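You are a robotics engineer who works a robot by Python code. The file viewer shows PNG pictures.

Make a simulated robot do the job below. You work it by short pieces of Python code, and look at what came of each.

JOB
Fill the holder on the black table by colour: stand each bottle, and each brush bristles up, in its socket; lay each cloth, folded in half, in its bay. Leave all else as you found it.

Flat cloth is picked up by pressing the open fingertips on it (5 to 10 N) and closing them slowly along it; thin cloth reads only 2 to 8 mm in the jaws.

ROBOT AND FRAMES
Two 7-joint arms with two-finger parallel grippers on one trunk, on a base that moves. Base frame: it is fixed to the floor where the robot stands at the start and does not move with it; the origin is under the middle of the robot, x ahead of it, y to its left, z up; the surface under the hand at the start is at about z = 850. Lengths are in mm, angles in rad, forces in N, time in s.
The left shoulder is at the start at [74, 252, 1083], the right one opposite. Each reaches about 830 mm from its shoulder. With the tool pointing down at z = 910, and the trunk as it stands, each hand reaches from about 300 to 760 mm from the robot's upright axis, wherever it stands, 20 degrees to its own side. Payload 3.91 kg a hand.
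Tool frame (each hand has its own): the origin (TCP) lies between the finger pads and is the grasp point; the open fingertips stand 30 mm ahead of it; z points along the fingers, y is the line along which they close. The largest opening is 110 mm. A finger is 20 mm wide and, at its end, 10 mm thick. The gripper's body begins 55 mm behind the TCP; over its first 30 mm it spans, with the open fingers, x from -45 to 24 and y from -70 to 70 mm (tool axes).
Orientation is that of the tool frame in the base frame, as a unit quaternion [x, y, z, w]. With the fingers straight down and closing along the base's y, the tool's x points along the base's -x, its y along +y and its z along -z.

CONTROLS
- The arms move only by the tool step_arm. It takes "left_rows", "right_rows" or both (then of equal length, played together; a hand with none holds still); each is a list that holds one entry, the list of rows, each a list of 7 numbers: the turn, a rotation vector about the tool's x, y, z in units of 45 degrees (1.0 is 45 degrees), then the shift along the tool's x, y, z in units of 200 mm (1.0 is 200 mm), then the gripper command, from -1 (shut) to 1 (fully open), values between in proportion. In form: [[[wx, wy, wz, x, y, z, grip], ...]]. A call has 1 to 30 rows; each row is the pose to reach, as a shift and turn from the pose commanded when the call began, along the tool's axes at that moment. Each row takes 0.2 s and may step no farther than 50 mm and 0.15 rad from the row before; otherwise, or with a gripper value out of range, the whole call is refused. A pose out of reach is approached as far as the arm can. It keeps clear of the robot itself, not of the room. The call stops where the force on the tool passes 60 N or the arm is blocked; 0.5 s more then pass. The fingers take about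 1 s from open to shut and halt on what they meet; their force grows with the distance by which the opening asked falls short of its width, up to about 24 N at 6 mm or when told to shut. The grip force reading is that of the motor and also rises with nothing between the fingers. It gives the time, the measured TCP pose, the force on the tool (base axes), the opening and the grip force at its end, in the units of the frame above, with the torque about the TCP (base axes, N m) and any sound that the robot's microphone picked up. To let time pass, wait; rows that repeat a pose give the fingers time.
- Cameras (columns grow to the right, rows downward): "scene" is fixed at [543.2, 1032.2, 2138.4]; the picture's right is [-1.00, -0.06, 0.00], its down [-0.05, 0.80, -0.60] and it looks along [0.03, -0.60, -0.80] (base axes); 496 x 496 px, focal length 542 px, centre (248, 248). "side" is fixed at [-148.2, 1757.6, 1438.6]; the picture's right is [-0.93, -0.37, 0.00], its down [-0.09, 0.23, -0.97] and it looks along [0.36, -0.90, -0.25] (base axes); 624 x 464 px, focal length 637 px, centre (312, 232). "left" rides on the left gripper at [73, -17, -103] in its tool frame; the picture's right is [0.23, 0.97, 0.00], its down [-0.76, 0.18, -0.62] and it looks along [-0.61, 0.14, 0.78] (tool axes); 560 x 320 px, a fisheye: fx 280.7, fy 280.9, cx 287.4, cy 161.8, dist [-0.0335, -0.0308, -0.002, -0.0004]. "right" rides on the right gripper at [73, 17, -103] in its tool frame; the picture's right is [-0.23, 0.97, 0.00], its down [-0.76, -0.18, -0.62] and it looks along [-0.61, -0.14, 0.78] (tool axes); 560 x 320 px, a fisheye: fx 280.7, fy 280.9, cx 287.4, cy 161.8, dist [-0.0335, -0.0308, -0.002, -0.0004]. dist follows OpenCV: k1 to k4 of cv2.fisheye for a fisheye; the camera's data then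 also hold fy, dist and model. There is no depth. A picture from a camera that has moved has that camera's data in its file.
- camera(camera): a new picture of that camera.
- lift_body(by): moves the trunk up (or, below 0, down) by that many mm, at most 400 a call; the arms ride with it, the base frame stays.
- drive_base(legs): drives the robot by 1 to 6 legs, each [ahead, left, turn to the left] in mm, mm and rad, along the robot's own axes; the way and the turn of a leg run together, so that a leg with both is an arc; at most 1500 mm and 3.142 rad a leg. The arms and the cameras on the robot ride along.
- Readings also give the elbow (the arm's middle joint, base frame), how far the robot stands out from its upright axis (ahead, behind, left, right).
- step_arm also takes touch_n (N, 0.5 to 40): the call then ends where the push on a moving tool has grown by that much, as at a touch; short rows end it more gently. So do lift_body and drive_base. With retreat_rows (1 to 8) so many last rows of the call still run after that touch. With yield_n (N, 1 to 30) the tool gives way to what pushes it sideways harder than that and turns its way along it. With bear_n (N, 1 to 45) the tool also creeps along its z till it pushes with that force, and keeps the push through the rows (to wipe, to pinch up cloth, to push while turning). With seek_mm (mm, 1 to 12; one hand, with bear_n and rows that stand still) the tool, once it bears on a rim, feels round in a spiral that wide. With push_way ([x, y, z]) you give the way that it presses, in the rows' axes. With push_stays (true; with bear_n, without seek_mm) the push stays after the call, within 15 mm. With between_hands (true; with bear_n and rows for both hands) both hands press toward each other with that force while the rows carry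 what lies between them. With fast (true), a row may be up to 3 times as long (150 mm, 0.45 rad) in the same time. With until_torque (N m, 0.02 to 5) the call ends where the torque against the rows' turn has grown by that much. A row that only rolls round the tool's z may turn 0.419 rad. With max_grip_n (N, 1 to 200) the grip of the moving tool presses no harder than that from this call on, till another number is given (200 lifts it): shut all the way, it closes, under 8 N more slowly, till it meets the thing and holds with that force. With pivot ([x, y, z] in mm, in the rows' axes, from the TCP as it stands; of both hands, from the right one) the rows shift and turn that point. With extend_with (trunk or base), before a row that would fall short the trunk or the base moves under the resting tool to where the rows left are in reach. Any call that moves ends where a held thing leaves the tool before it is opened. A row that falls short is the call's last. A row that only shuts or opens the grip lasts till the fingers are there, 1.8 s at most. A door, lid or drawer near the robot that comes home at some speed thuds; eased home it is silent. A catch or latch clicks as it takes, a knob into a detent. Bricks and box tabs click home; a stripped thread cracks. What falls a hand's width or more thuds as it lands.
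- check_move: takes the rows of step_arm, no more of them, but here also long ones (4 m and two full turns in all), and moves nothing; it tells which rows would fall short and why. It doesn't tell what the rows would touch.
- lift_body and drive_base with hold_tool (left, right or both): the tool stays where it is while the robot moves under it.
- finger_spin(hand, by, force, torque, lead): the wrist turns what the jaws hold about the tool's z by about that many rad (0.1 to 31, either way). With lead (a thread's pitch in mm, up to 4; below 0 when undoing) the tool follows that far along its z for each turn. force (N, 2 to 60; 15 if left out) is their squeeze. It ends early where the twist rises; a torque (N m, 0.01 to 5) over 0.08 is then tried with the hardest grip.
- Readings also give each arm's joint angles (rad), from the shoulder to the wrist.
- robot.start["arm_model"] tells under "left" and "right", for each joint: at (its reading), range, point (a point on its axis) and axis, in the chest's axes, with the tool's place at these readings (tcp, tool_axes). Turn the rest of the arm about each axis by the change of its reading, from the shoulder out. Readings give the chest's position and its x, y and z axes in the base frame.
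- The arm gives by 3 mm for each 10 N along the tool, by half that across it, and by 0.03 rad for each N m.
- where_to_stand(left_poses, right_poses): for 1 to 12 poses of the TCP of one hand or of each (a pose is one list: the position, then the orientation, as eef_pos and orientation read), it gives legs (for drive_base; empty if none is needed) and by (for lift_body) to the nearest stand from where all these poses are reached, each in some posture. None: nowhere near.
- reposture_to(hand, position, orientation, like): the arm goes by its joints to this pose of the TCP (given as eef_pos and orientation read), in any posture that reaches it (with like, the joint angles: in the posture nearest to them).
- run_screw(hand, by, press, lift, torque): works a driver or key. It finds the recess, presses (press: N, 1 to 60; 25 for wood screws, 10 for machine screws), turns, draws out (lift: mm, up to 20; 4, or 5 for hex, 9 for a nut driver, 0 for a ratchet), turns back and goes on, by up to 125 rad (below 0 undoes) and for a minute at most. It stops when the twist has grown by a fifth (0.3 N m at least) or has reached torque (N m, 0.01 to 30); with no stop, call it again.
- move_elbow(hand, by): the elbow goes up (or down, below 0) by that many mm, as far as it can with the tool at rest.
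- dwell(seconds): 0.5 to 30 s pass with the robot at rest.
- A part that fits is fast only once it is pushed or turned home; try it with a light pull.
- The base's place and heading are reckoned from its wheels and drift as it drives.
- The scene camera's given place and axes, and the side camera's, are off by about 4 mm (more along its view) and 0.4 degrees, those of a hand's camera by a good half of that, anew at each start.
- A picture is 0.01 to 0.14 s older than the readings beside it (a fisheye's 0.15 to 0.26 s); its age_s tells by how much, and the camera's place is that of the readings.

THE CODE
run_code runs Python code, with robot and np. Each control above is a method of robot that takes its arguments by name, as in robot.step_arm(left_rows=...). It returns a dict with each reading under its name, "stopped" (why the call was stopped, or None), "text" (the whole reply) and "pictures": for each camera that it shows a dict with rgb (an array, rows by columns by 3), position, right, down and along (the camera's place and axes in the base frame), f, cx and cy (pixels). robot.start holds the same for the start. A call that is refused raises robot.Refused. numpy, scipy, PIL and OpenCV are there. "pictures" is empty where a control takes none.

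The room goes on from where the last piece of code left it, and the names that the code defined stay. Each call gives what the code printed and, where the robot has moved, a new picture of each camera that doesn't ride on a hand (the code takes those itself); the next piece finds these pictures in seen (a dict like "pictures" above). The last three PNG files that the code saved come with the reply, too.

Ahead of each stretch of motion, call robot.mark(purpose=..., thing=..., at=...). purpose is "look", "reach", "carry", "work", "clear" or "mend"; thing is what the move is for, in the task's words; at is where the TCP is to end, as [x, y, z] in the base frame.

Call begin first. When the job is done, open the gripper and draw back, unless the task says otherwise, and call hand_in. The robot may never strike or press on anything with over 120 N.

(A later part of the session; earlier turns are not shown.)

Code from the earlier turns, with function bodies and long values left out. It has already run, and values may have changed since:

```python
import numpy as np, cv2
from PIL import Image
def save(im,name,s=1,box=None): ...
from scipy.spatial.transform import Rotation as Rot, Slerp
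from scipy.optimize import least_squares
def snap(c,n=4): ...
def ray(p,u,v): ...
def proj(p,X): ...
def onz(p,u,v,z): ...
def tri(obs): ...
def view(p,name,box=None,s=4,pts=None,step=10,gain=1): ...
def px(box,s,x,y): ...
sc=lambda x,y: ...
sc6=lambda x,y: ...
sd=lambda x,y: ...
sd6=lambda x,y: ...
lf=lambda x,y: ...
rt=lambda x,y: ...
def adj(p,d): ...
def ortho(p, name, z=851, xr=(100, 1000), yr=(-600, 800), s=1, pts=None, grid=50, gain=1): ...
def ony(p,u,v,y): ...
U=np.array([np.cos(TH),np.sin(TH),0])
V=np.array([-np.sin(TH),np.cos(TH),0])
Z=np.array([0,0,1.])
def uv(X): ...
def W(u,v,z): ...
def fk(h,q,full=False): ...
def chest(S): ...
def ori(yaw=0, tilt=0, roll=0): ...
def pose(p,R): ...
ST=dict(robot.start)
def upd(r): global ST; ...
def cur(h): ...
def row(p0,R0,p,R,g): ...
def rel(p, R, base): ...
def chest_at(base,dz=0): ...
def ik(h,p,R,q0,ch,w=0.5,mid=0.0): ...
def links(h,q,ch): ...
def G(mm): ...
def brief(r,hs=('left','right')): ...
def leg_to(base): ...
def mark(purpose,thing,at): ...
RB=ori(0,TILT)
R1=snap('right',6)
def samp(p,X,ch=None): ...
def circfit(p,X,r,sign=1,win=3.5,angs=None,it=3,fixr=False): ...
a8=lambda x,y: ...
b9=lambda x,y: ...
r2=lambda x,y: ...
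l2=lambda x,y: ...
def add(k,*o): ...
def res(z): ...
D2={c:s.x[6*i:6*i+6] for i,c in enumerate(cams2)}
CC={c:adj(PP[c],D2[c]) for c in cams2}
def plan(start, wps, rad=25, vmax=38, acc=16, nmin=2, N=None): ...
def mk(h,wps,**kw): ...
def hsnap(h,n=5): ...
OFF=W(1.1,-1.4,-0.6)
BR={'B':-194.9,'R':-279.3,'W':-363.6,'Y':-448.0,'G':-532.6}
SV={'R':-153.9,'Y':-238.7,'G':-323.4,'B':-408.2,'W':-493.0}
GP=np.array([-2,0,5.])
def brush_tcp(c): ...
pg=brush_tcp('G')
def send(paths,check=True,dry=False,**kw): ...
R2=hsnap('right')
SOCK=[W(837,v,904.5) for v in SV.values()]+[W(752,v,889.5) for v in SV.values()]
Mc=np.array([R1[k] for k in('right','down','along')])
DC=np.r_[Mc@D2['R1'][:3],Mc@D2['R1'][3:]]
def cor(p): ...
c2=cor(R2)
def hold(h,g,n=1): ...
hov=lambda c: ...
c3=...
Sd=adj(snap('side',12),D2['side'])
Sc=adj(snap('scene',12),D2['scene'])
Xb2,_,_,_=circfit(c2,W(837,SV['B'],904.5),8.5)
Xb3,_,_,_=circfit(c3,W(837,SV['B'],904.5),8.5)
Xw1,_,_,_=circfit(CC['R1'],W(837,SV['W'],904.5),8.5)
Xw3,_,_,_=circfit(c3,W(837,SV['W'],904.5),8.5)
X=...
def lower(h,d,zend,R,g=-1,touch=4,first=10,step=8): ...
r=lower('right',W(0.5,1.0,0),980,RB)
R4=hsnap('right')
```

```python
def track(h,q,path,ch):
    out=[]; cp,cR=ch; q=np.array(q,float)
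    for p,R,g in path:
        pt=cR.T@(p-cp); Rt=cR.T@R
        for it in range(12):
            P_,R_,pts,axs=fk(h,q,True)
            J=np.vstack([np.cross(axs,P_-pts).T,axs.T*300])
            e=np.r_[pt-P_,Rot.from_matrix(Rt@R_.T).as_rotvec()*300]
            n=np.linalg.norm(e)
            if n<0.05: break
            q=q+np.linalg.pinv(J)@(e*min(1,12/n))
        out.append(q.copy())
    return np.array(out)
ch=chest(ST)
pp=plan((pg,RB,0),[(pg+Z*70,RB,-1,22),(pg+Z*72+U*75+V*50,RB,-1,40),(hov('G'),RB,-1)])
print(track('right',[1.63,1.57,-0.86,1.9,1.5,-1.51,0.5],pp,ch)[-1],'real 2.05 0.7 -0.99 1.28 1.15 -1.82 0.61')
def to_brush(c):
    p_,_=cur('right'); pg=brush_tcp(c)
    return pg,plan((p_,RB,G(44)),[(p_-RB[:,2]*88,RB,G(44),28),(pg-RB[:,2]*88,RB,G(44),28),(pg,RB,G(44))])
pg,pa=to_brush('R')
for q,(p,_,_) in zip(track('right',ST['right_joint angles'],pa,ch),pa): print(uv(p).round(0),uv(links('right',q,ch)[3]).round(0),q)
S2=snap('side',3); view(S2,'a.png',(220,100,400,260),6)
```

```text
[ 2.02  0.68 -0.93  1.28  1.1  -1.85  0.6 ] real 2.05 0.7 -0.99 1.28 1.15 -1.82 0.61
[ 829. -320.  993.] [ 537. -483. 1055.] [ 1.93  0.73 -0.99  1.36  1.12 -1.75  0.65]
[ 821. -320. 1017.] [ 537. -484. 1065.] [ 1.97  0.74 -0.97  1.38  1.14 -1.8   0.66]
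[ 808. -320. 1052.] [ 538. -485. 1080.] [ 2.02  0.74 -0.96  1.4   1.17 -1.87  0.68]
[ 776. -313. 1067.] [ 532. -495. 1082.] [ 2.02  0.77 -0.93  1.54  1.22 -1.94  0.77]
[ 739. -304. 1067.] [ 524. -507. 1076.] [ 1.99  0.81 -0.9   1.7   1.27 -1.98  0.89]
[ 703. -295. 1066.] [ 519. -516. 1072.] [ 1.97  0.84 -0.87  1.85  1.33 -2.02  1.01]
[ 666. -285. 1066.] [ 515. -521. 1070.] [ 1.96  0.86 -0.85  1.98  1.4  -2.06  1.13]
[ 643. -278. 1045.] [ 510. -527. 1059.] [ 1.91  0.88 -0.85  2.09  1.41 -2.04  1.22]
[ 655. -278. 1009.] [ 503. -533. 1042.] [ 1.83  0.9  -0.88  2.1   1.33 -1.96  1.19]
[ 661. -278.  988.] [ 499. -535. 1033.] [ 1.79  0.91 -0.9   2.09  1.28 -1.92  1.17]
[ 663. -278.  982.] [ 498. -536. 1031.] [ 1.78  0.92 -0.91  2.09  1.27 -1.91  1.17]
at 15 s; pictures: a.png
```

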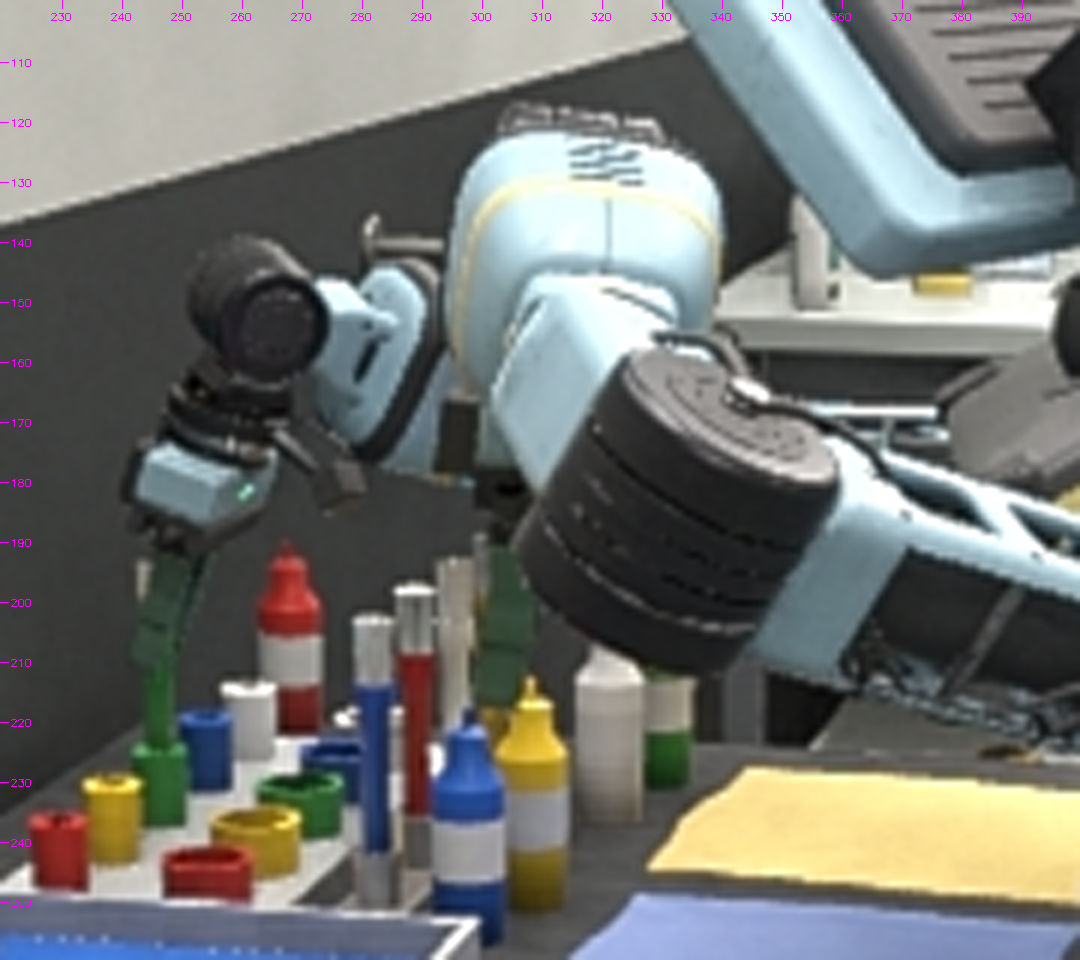

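```python
mark('clear','green brush',cur('right')[0])
r=send({'right':hold('right',G(44))},check=False)
r=upd(robot.move_elbow(hand='right',by=105)); brief(r,['right']); print(uv(np.array(r['right_elbow'])))
ch=chest(ST)
pg,pa=to_brush('R')
qs=track('right',ST['right_joint angles'],pa,ch); print(np.array([uv(links('right',q,ch)[3]) for q in qs]).round(0)[[0,4,-1]],qs.min(0),qs.max(0))
if min(links('right',q,ch)[3][2] for q in qs)>1085:
    mark('reach','red brush',pg)
    r=send({'right':pa}); print(uv(np.array(r['right_elbow'])))
    R2=hsnap('right'); view(cor(R2),'a.png',s=2,step=20,pts=SOCK)
```

```text
t 15.4 stopped: None
  right uvz [ 832.2 -320.1  983.5] F [0.1, 0.0, 0.0] gap 44.5 gf 0.1 q [ 1.92  0.73 -0.99  1.36  1.11 -1.73  0.65]
  ! left_mean force: [-0.11, -0.15, 0.15]
  ! right_mean force: [0.07, 0.1, 0.14]
t 17.4 stopped: None
  right uvz [ 832.1 -320.3  983.3] F [0.0, 0.0, 0.0] gap 44.5 gf 0.1 q [ 2.41  0.79 -1.82  1.36  1.58 -1.34  0.74]
[ 521.07 -498.76 1154.  ]
[[ 520. -500. 1158.]
 [ 484. -534. 1190.]
 [ 473. -557. 1163.]] [ 2.43  0.8  -1.84  1.36  1.52 -1.59  0.74] [ 2.67  1.01 -1.75  2.1   1.68 -1.36  1.25]
t 19.9 stopped: None
  right uvz [ 663.4 -278.   981.6] F [0.0, 0.0, 0.2] gap 44.5 gf 0.1 q [ 2.48  1.02 -1.76  2.09  1.5  -1.48  1.25]
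[ 474.34 -558.79 1151.  ]
at 20 s; pictures: scene, side, a.png
```

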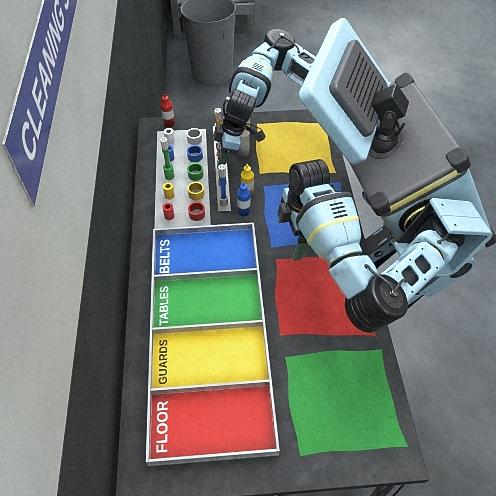

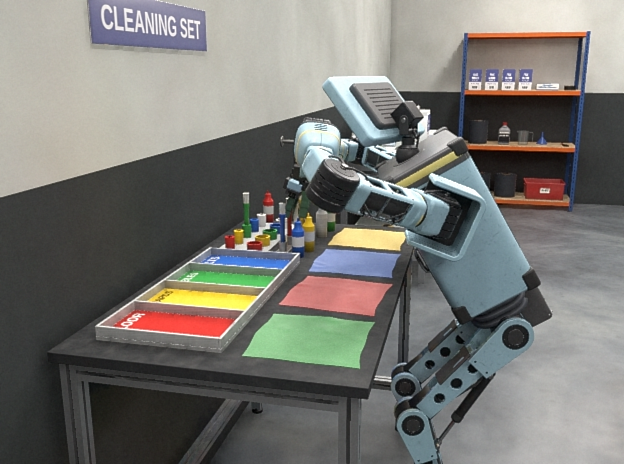

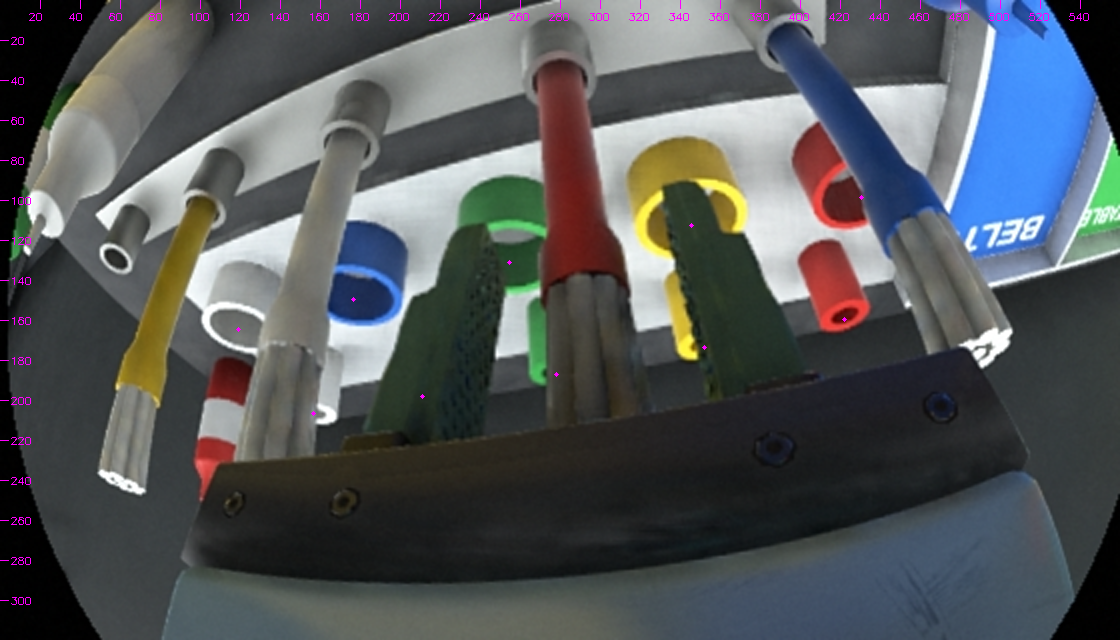

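```python
ZS,ZB=904.2,889.0
def pnp(c,marks,verbose=True):
    obs=[]
    for nm,X,r0,an in marks:
        try:
            Xf,r_,e,nn=circfit(c,X,r0,angs=an)
            if e<0.35 and abs(r_-r0)<1.0 and nn>=14: obs.append((X,proj(c,Xf)))
            if verbose: print('   ',nm,uv(Xf-X)[:2],round(r_,2),round(e,2),nn)
        except Exception as ex:
            if verbose: print('   ',nm,'unseen')
    f=lambda d:np.r_[np.concatenate([(proj(adj(c,d),X)-q)/0.3 for X,q in obs]),d[:3]/2.0,d[3:]/0.004]
    s=least_squares(f,np.zeros(6),loss='soft_l1',x_scale=[1,1,1,.003,.003,.003])
    if verbose: print('  pnp',uv(s.x[:3]),np.degrees(uv(s.x[3:])),'res',np.abs(s.fun[:-6]).max().round(1))
    return adj(c,s.x)
NEAR=np.arange(95,266,5)
def ms(c,an=None): return ('s'+c,W(837,SV[c],ZS),8.7,an)
def mS(c,an=None): return ('S'+c,W(752,SV[c],ZB),21.2,an)
def mr(c,an=NEAR): return ('r'+c,W(668,BR[c],888),8.8,an)
cpk=pnp(cor(R2),[ms('R'),mS('B'),mr('G',None),mr('R'),mr('B'),mr('W')])
def brush_carry(c,name,via):
    p_,_=cur('right')
    r=send({'right':hold('right',-1)},check=False)
    assert 17<r['right_finger_gap']<24
    ph=W(837,SV[c],977+58)-OFF-RB@GP+W(0,1.3,0)
    mark('carry',name,ph-Z*57)
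    return send({'right':mk('right',[(p_+Z*68,RB,-1,22)]+[(W(u,v,p_[2]+70),RB,-1,40) for u,v in via]+[(ph,RB,-1)])})
def brush_meas(c,cpk,others):
    R3=hsnap('right'); c3=pnp(cor(R3),[ms(o) for o in others]+[ms(c,NEAR)])
    zt=857.7+c3['position'][2]-cpk['position'][2]
    Xh,rh,eh,_=circfit(c3,W(837,SV[c],ZS),8.7,angs=np.arange(100,261,4),fixr=True,win=2.5)
    Xt,rt_,et,nn=circfit(c3,W(837,SV[c],zt),7.5,sign=-1,angs=np.arange(135,226,4),fixr=True,win=3.5)
    print('hole',uv(Xh),round(eh,2),'tip',uv(Xt),round(et,2),nn,'move',uv(Xh-Xt)[:2])
    circ=lambda X,r:[X+r*(np.cos(a)*U+np.sin(a)*V) for a in np.radians(np.arange(0,360,20))]
    view(c3,'a.png',(240,0,320,60),10,pts=circ(Xh,8.7)+circ(Xt,7.5))
    ims=[]
    for cam in('side','scene'):
        s_=adj(snap(cam,10),D2[cam]); q=proj(s_,W(837,SV[c],ZS)).astype(int)
        view(s_,'t.png',(q[0]-14,q[1]-28,q[0]+14,q[1]+16),14,pts=[W(837,SV[c],z) for z in (ZS,zt,zt+40)],gain=1.2); ims.append(np.array(Image.open('t.png')))
    Image.fromarray(np.hstack(ims)).save('b.png'); import os; os.remove('t.png')
    d=Xh-Xt; d[2]=0; return d
r=brush_carry('R','red brush',[(745,-250)])
d=brush_meas('R',cpk,['Y','B'])
```

```text
sR [-3.22  0.03] 8.5 0.12 60
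    SB [-0.19  0.9 ] 20.75 0.28 46
    rG [-0.86  2.29] 9.21 0.13 60
    rR [-2.5   1.19] 9.56 0.07 35
    rB [-3.13  0.19] 9.43 0.04 35
    rW [-1.79  1.76] 9.75 0.05 28
  pnp [ 2.48 -1.28  2.36] [ 0.21  0.38 -0.17] res 3.1
t 20.6 stopped: None
  right uvz [ 663.2 -278.   981.6] F [0.0, 0.2, 0.1] gap 20.4 gf 24.0 q [ 2.48  1.02 -1.76  2.09  1.5  -1.48  1.25]
  ! left_mean force: [-0.13, 0.03, 0.16]
  ! right_mean force: [0.01, -0.08, -0.04]
t 23.0 stopped: None
  right uvz [ 833.2 -151.4 1039.8] F [0.1, 0.0, -0.4] gap 20.4 gf 24.1 q [ 2.42  0.38 -1.71  1.1   1.6  -1.49  0.88]
    sY [2.21 2.46] 8.88 0.06 60
    sB [3.22 0.4 ] 8.73 0.11 60
    sR [1.86 2.69] 9.13 0.07 34
  pnp [-1.12 -3.02 -0.77] [ 0.15  0.06 -0.19] res 0.6
hole [ 836.53 -153.89  904.2 ] 0.06 tip [ 836.14 -154.82  913.68] 0.13 23 move [0.39 0.93]
at 23 s; pictures: scene, side, a.png, b.png
```

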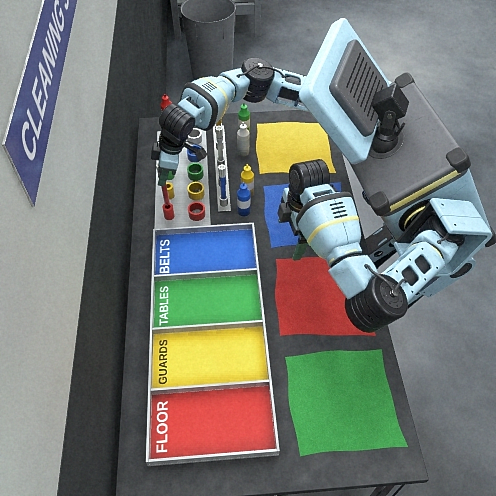

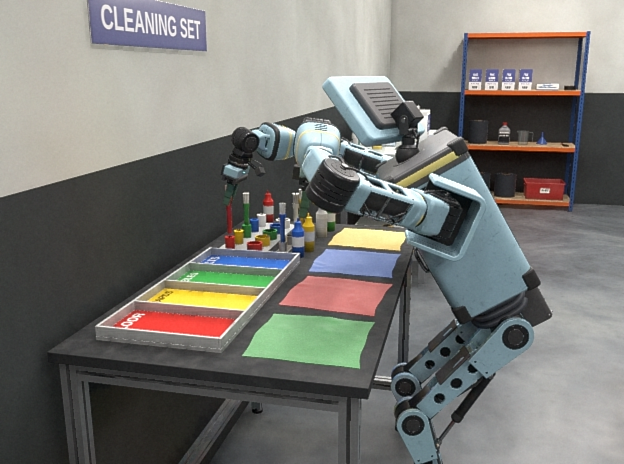

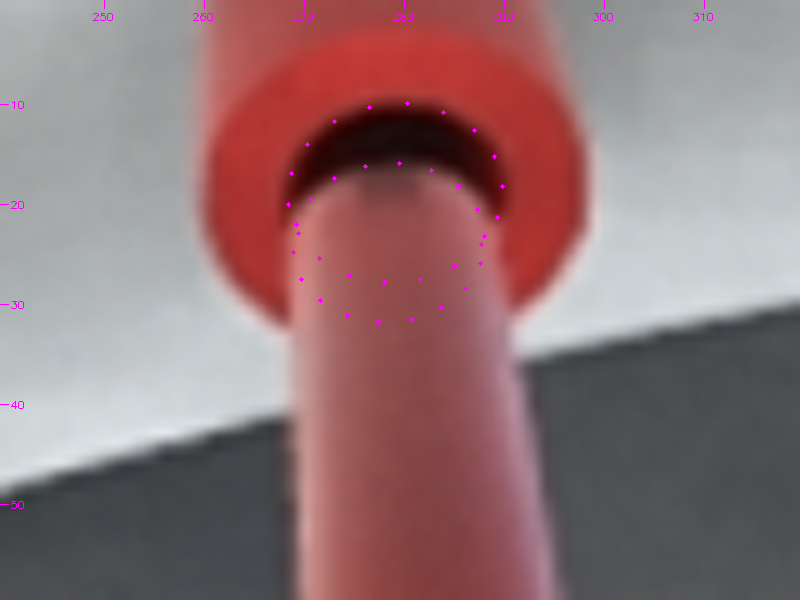

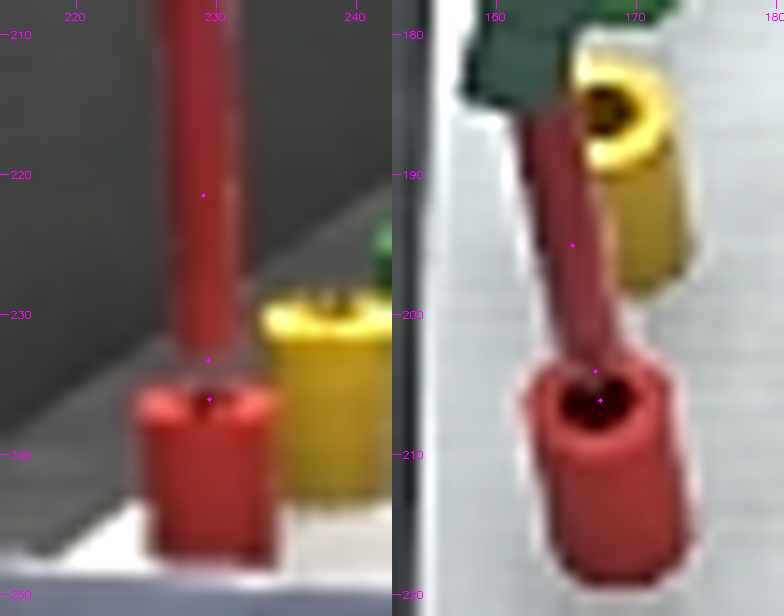

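```python
def brush_set(d,name,nxt=None,nname=None):
    r=lower('right',d,979,RB,first=5)
    z=r['right_eef_pos'][2]
    if z>988: print('NOT SEATED'); return None
    mark('clear',name,cur('right')[0])
    r=send({'right':hold('right',G(44))},check=False)
    if nxt:
        pg,pa=to_brush(nxt); ch=chest(ST)
        qs=track('right',ST['right_joint angles'],pa,ch); zel=min(links('right',q,ch)[3][2] for q in qs); print('elbow min',zel)
        assert zel>1085
        mark('reach',nname,pg); r=send({'right':pa}); print('elbow',uv(np.array(r['right_elbow'])))
        R2=hsnap('right'); view(cor(R2),'c.png',s=2,step=20,pts=SOCK); return R2
R2=brush_set(W(0.6,0.9,0),'red brush','B','blue brush')
```

```text
t 26.1 stopped: stopped in row 8 (right hand): the force on the tool changed by as much as was asked; the commanded pose now lies on the row's line, as far along as the tool got
  right uvz [ 832.3 -150.8  982.6] F [-0.2, -1.4, 0.4] gap 20.6 gf 23.7 q [ 2.34  0.41 -1.75  1.18  1.55 -1.39  0.94]
t 26.7 stopped: None
  right uvz [ 833.4 -149.5  982.6] F [-0.2, -0.2, 0.1] gap 44.5 gf 0.1 q [ 2.34  0.41 -1.75  1.18  1.55 -1.39  0.94]
  ! left_mean force: [0.02, -0.03, -0.03]
  ! right_mean force: [-0.22, -0.54, 0.26]
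elbow min 1158.4955429895126
t 29.4 stopped: None
  right uvz [ 663.5 -193.5  981. ] F [0.0, -0.2, 0.2] gap 44.5 gf 0.0 q [ 2.46  0.76 -1.76  2.02  1.51 -1.47  1.42]
elbow [ 521.28 -490.71 1169.8 ]
at 29 s; pictures: scene, side, c.png
```

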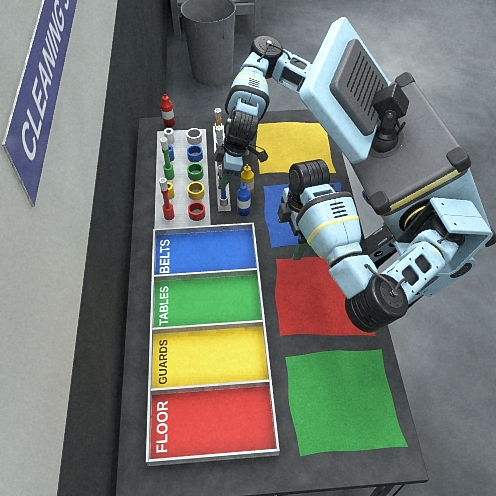

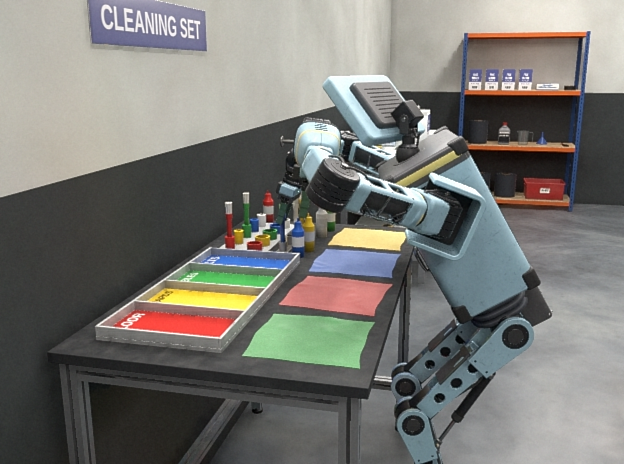

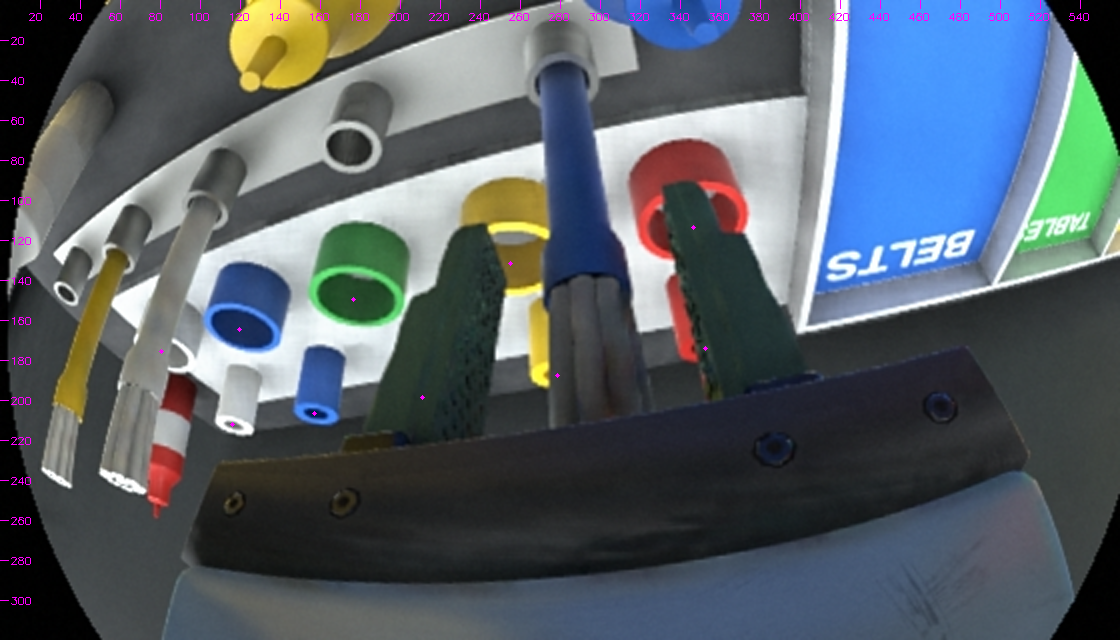

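```python
cpk=pnp(cor(R2),[ms('B'),ms('W'),mS('B'),mS('G')])
r=brush_carry('B','blue brush',[(750,-235),(765,-385)])
d=brush_meas('B',cpk,['W','Y'])
```

```text
sB [0.85 0.8 ] 8.43 0.15 60
    sW [ 2.1  -0.49] 7.8 0.17 60
    SB [1.17 0.96] 20.98 0.17 60
    SG [0.43 0.99] 21.0 0.2 60
  pnp [-0.39 -0.92  0.54] [ 0.11  0.05 -0.07] res 0.9
t 30.2 stopped: None
  right uvz [ 663.3 -193.4  981.2] F [0.0, -0.2, 0.2] gap 20.6 gf 23.8 q [ 2.46  0.76 -1.76  2.02  1.51 -1.47  1.42]
  ! left_mean force: [0.04, -0.02, 0.0]
  ! right_mean force: [-0.07, -0.14, 0.03]
t 33.1 stopped: None
  right uvz [ 831.9 -406.  1039.3] F [0.2, 0.3, -0.2] gap 20.6 gf 24.6 q [ 2.47  0.91 -1.74  1.26  1.59 -1.48  0.52]
    sW [2.02 1.11] 8.75 0.06 60
    sY [0.2  2.24] 8.6 0.08 35
    sB [1.63 1.87] 9.14 0.07 34
  pnp [-0.68 -1.69 -0.92] [ 0.13  0.05 -0.31] res 0.7
hole [ 836.67 -408.02  904.2 ] 0.09 tip [ 822.8  -406.04  915.05] 0.15 9 move [13.86 -1.98]
at 33 s; pictures: scene, side, a.png, b.png
```

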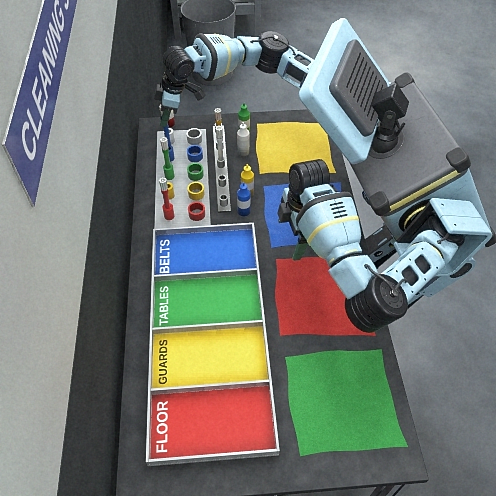

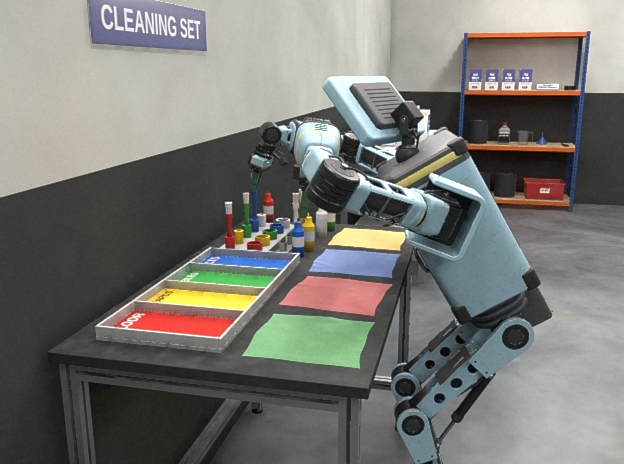

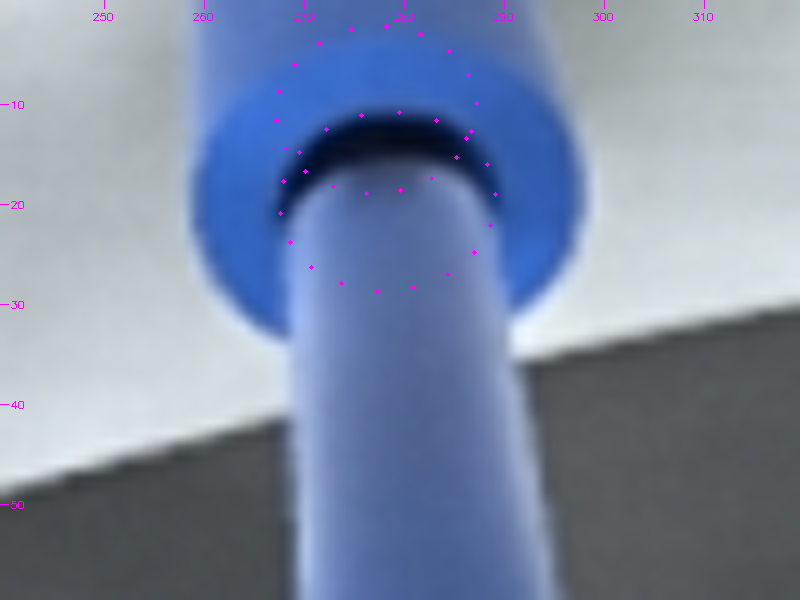

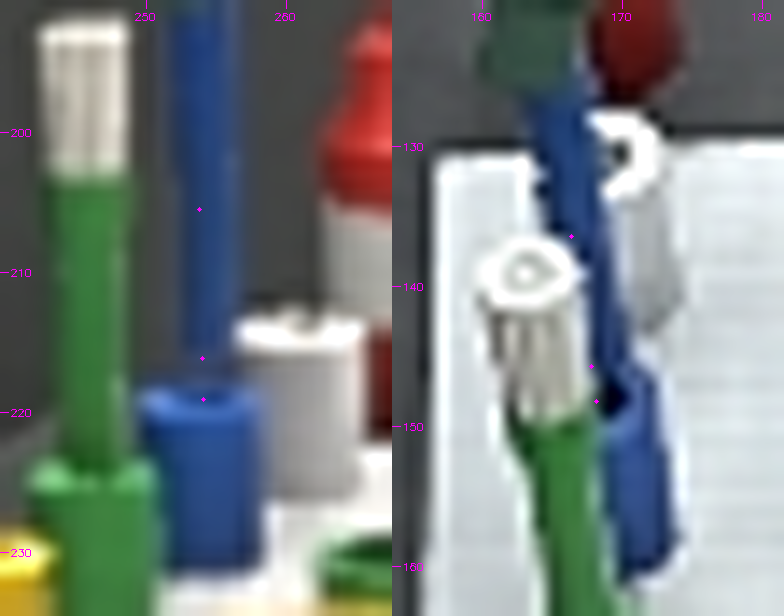

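```python
R2=brush_set(W(1.7,0.0,0),'blue brush','Y','yellow brush')
```

```text
t 36.3 stopped: stopped in row 8 (right hand): the force on the tool changed by as much as was asked; the commanded pose now lies on the row's line, as far along as the tool got
  right uvz [ 833.7 -405.7  982.5] F [0.0, -0.2, 0.5] gap 20.6 gf 24.6 q [ 2.37  0.94 -1.74  1.31  1.55 -1.38  0.55]
t 36.8 stopped: None
  right uvz [ 833.7 -405.6  982.4] F [0.1, 0.1, 0.3] gap 44.5 gf 0.1 q [ 2.37  0.94 -1.74  1.31  1.55 -1.38  0.55]
  ! left_mean force: [-0.22, 0.02, 0.05]
  ! right_mean force: [0.04, -0.01, 0.3]
elbow min 1108.4588505736751
t 39.5 stopped: None
  right uvz [ 663.7 -447.4  981.6] F [0.0, 0.0, 0.2] gap 44.5 gf 0.1 q [ 2.43  1.44 -1.67  2.03  1.49 -1.52  0.76]
elbow [ 368.73 -637.06 1105.  ]
at 39 s; pictures: scene, side, c.png
```

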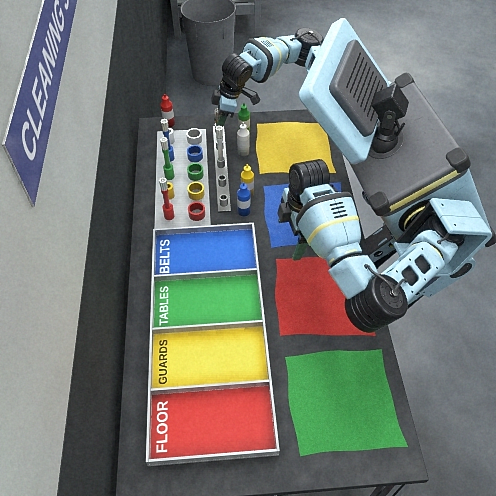

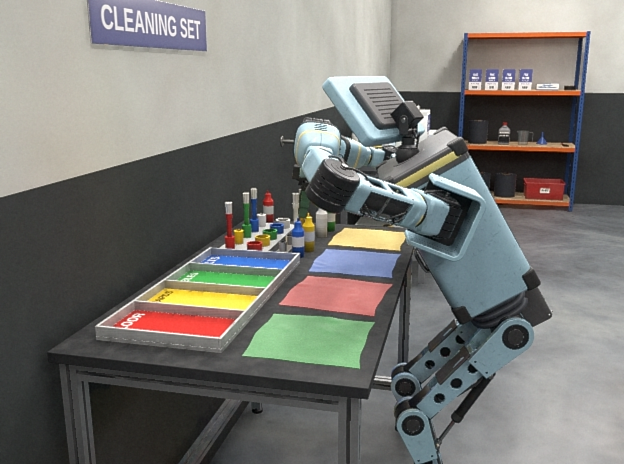

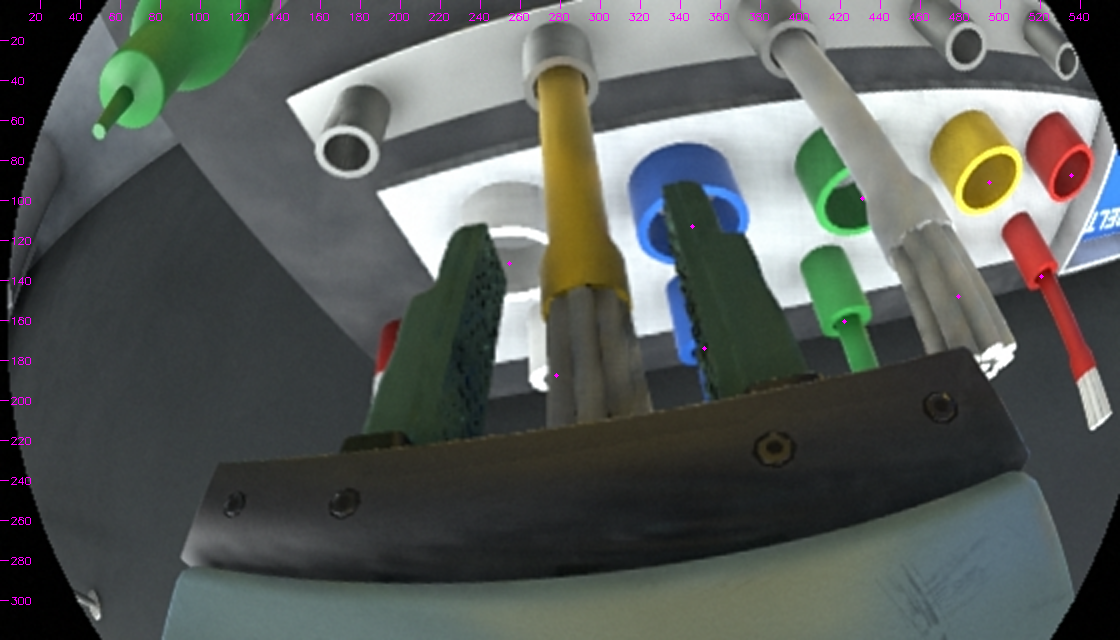

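```python
def brush_meas(c,cpk,others):
    R3=hsnap('right'); c3=pnp(cor(R3),[ms(o,NEAR) for o in others]+[ms(c,NEAR)])
    zt=857.7+c3['position'][2]-cpk['position'][2]
    Xh,rh,eh,_=circfit(c3,W(837,SV[c],ZS),8.7,angs=np.arange(100,261,4),fixr=True,win=2.5)
    # tip's near edge: darkest-to-bright step met when going from the hole's near edge away from the robot
    X0=onz(c3,*proj(c3,Xh-U*7.5),zt); ts=np.arange(0,12,.1); I=samp(c3,X0+U*ts[:,None]).sum(-1); t=ts[5:-5][np.argmax(I[10:]-I[:-10])]
    Xt,rt_,et,nn=circfit(c3,X0+U*(t+7.5),7.5,sign=-1,angs=np.arange(135,226,4),fixr=True,win=1.8,it=1)
    print('hole',uv(Xh),round(eh,2),'tip',uv(Xt),round(et,2),nn,'move',uv(Xh-Xt)[:2])
    circ=lambda X,r:[X+r*(np.cos(a)*U+np.sin(a)*V) for a in np.radians(np.arange(0,360,20))]
    view(c3,'a.png',(240,0,320,60),10,pts=circ(Xh,8.7)+circ(Xt,7.5))
    ims=[]
    for cam in('side','scene'):
        s_=adj(snap(cam,10),D2[cam]); q=proj(s_,W(837,SV[c],ZS)).astype(int)
        view(s_,'t.png',(q[0]-14,q[1]-28,q[0]+14,q[1]+16),14,pts=[W(837,SV[c],z) for z in (ZS,zt,zt+40)],gain=1.2); ims.append(np.array(Image.open('t.png')))
    Image.fromarray(np.hstack(ims)).save('b.png'); import os; os.remove('t.png')
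    d=Xh-Xt; d[2]=0; return d
cpk=pnp(cor(R2),[mS('Y'),mS('R'),mr('G',None),mr('R',None),mr('Y')])
r=brush_carry('Y','yellow brush',[(750,-415),(762,-262)])
d=brush_meas('Y',cpk,['W','B','G'])
```

```text
SY [0.46 1.54] 20.89 0.15 60
    SR [-0.4   1.65] 20.99 0.2 60
    rG [ 0.79 -0.47] 9.55 0.07 60
    rR [-1.23  0.85] 9.47 0.06 60
    rY [0.26 0.24] 9.8 0.07 35
  pnp [ 0.68 -0.27 -0.81] [ 0.1   0.1  -0.17] res 2.7
t 40.2 stopped: None
  right uvz [ 663.5 -447.5  981.4] F [0.0, -0.1, 0.1] gap 20.4 gf 23.9 q [ 2.43  1.44 -1.67  2.03  1.49 -1.52  0.76]
  ! left_mean force: [-0.08, 0.11, 0.04]
  ! right_mean force: [0.02, -0.03, 0.19]
t 43.0 stopped: None
  right uvz [ 831.6 -234.3 1039.9] F [-0.2, -0.1, -0.3] gap 20.4 gf 24.4 q [ 2.42  0.59 -1.69  1.25  1.57 -1.49  0.81]
    sW [3.88 0.33] 8.34 0.13 35
    sB [3.29 1.39] 9.09 0.09 34
    sG [2.51 2.22] 9.01 0.09 33
    sY [1.81 2.65] 8.74 0.07 35
  pnp [-0.97 -2.55 -0.96] [ 0.13  0.06 -0.37] res 0.3
hole [ 836.95 -238.73  904.2 ] 0.06 tip [ 835.6  -237.47  915.75] 0.15 23 move [ 1.36 -1.26]
at 43 s; pictures: scene, side, a.png, b.png
```

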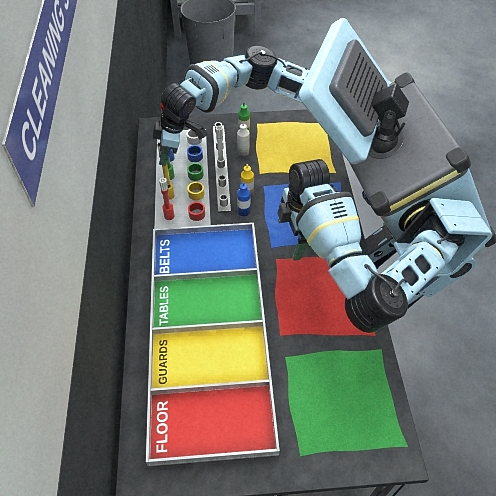

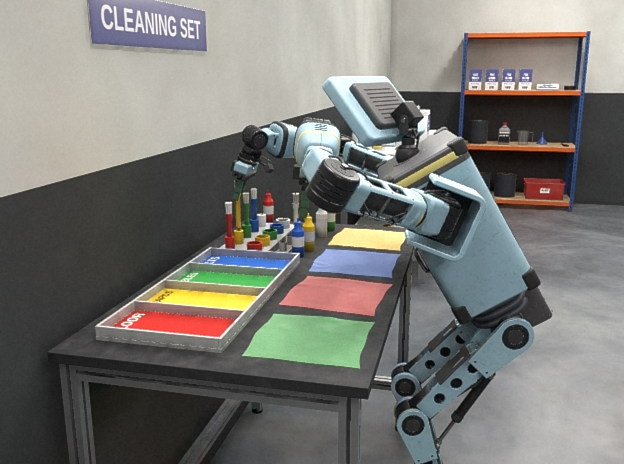

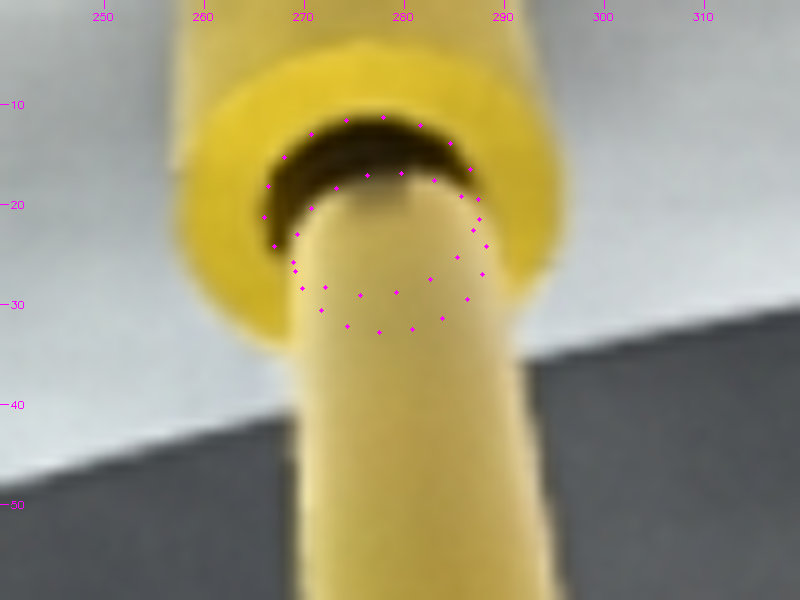

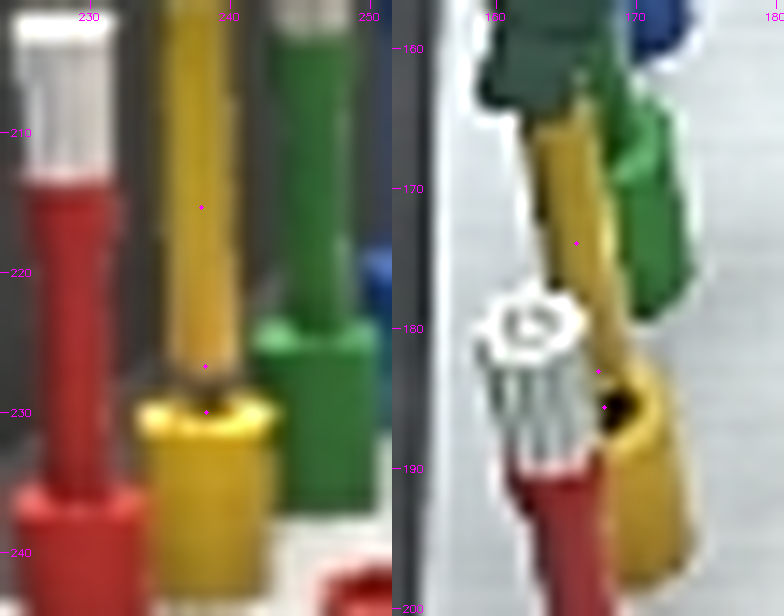

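```python
R2=brush_set(W(1.1,-1.4,0),'yellow brush','W','white brush')
```

```text
t 46.2 stopped: stopped in row 8 (right hand): the force on the tool changed by as much as was asked; the commanded pose now lies on the row's line, as far along as the tool got
  right uvz [ 832.6 -236.3  982.2] F [-0.1, 0.0, 0.6] gap 20.4 gf 24.5 q [ 2.35  0.62 -1.74  1.31  1.52 -1.39  0.87]
t 46.7 stopped: None
  right uvz [ 832.5 -236.2  982.1] F [0.1, 0.1, 0.0] gap 44.3 gf 0.1 q [ 2.35  0.62 -1.74  1.31  1.52 -1.39  0.87]
  ! left_mean force: [-0.2, 0.22, -0.04]
  ! right_mean force: [0.04, -0.03, 0.29]
elbow min 1128.5572431726669
t 49.7 stopped: None
  right uvz [ 663.4 -362.2  981. ] F [0.2, -0.2, 0.0] gap 44.3 gf 0.1 q [ 2.48  1.25 -1.75  2.1   1.49 -1.5   1.02]
elbow [ 420.07 -607.77 1128.1 ]
at 50 s; pictures: scene, side, c.png
```

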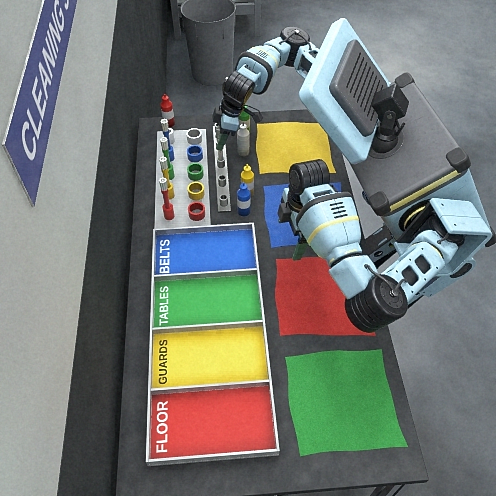

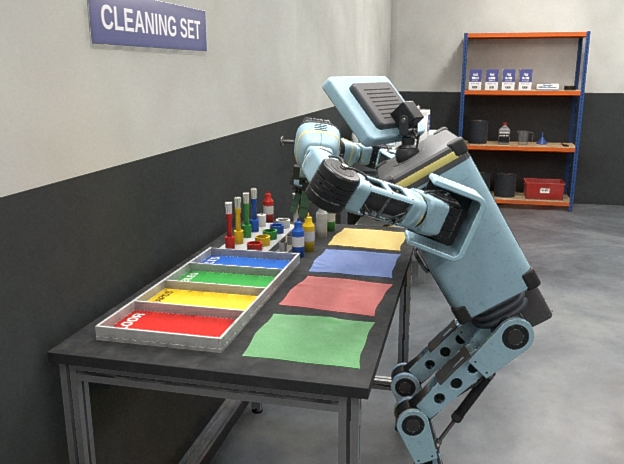

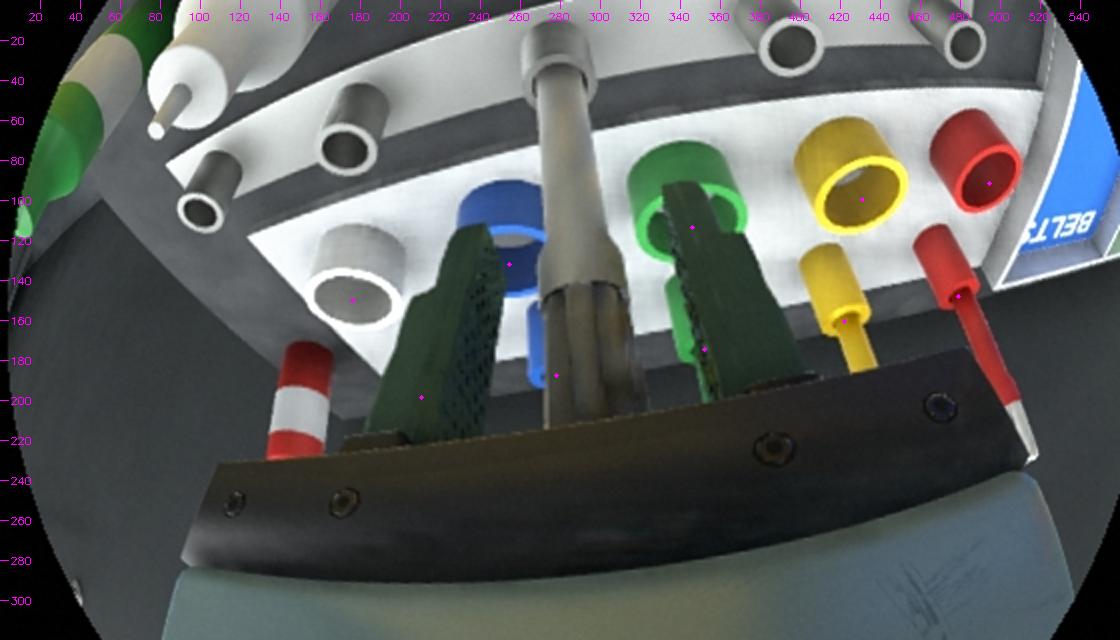

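```python
cpk=pnp(cor(R2),[mS('Y'),mS('R'),mS('W'),mr('G',None),mr('R',None),mr('Y',None),mr('B',None)])
r=brush_carry('W','white brush',[(765,-475)])
d=brush_meas('W',cpk,['B','G'])
```

```text
SY [-0.82  0.6 ] 20.93 0.12 60
    SR [-1.59  0.36] 21.0 0.19 60
    SW [ 1.71 -1.11] 20.91 0.11 60
    rG [-0.41 -0.68] 9.44 0.11 60
    rR [-2.2   0.53] 9.45 0.05 60
    rY [-0.99 -0.  ] 9.49 0.07 60
    rB [-2.85 -0.06] 9.41 0.07 60
  pnp [ 2.94 -0.98  0.64] [ 0.27  0.48 -0.13] res 2.1
t 50.4 stopped: None
  right uvz [ 663.5 -362.2  981.5] F [0.2, -0.2, 0.3] gap 20.6 gf 24.3 q [ 2.48  1.25 -1.75  2.1   1.49 -1.5   1.02]
  ! left_mean force: [-0.23, -0.03, -0.02]
  ! right_mean force: [-0.01, -0.01, 0.12]
t 52.8 stopped: None
  right uvz [ 833.1 -490.5 1040. ] F [0.0, 0.4, -0.3] gap 20.4 gf 24.1 q [ 2.44  1.   -1.68  1.13  1.56 -1.5   0.3 ]
    sB [ 1.97 -0.19] 8.71 0.06 8
    sG [12.01  3.85] 14.14 0.26 14
    sW [2.23 0.41] 8.79 0.06 35
  pnp [-1.53 -0.38 -0.63] [-0.02  0.08 -0.01] res 0.1
hole [ 836.96 -493.    904.2 ] 0.06 tip [ 835.63 -491.95  915.54] 0.14 23 move [ 1.33 -1.05]
at 53 s; pictures: scene, side, a.png, b.png
```

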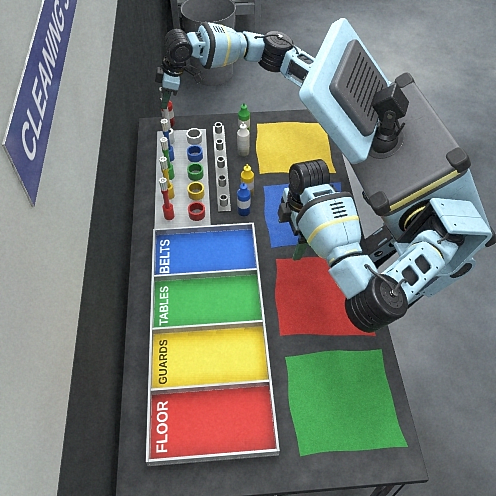

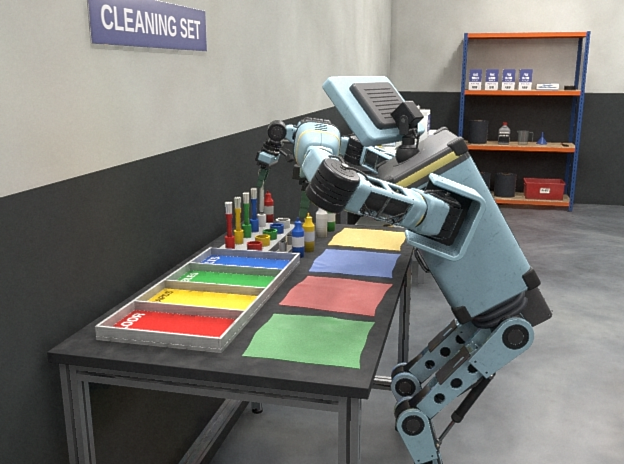

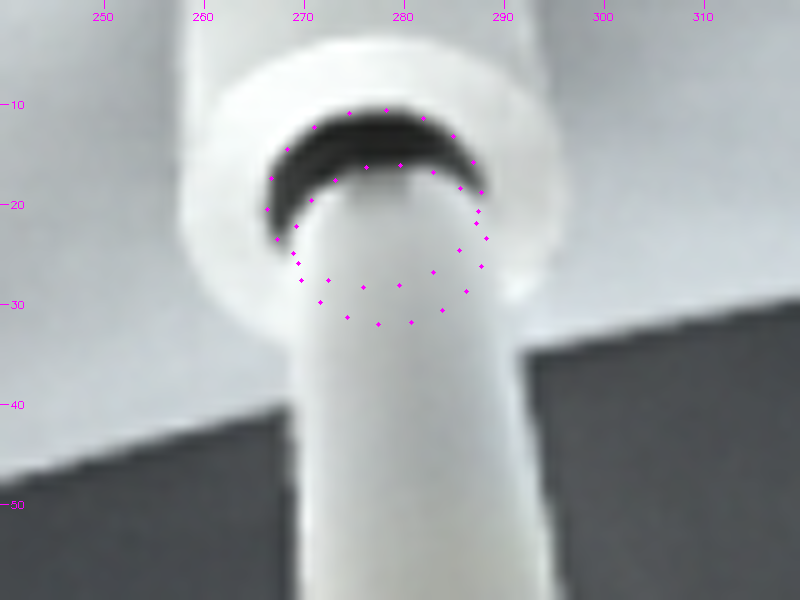

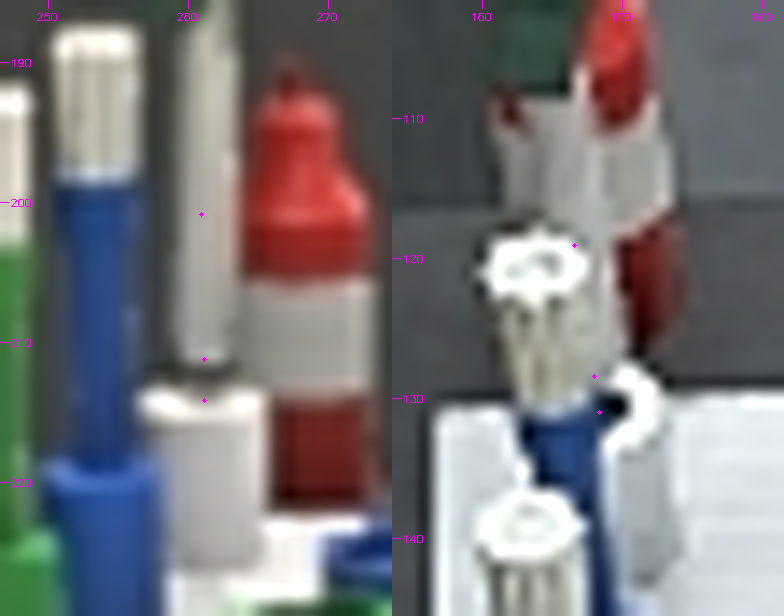

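```python
brush_set(W(1.2,-1.1,0),'white brush')
R5=hsnap('right'); c5=cor(R5)
def onv(p,u,v,vv):
    d=ray(p,u,v); return uv(p['position']+d*(vv-p['position']@V)/(d@V))
S2c=adj(S2,D2['side'])
for x,y in [(335,515),(366,497),(350,455),(125,490),(270,490),(240,535)]:
    print(onv(S2c,*px((220,100),6,x,y),-300)-[832.2,-320,983.5])
bx=W(842.6,-594.2,0)
circ=lambda X,r,st=20:[X+r*(np.cos(a)*U+np.sin(a)*V) for a in np.radians(np.arange(0,360,st))]
model=lambda b:sum([circ(b+Z*z,r) for z,r in [(850,19),(937,19),(967,11)]],[])+[b+Z*980]
view(c5,'a.png',(100,30,330,240),5,pts=model(bx))
view(CC['P1l'],'b.png',(60,0,220,110),7,pts=model(W(590.5,-235.8,0))+model(W(606.6,-163.3,0)),gain=1.4)
```

```text
t 56.0 stopped: stopped in row 8 (right hand): the force on the tool changed by as much as was asked; the commanded pose now lies on the row's line, as far along as the tool got
  right uvz [ 834.1 -491.1  982.9] F [0.3, -0.3, -0.2] gap 20.4 gf 24.5 q [ 2.35  1.04 -1.71  1.19  1.57 -1.38  0.33]
t 56.6 stopped: None
  right uvz [ 834.2 -490.9  982.9] F [0.3, -0.1, -0.1] gap 44.3 gf 0.0 q [ 2.35  1.04 -1.71  1.2   1.56 -1.38  0.33]
  ! left_mean force: [-0.12, 0.05, 0.14]
  ! right_mean force: [0.08, -0.08, 0.11]
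[-111.43   20.     69.77]
[-129.92   20.     80.94]
[-120.74   20.    104.65]
[14.66 20.   78.86]
[-72.9   20.    82.56]
[-54.41  20.    55.64]
at 57 s; pictures: scene, side, a.png, b.png
```

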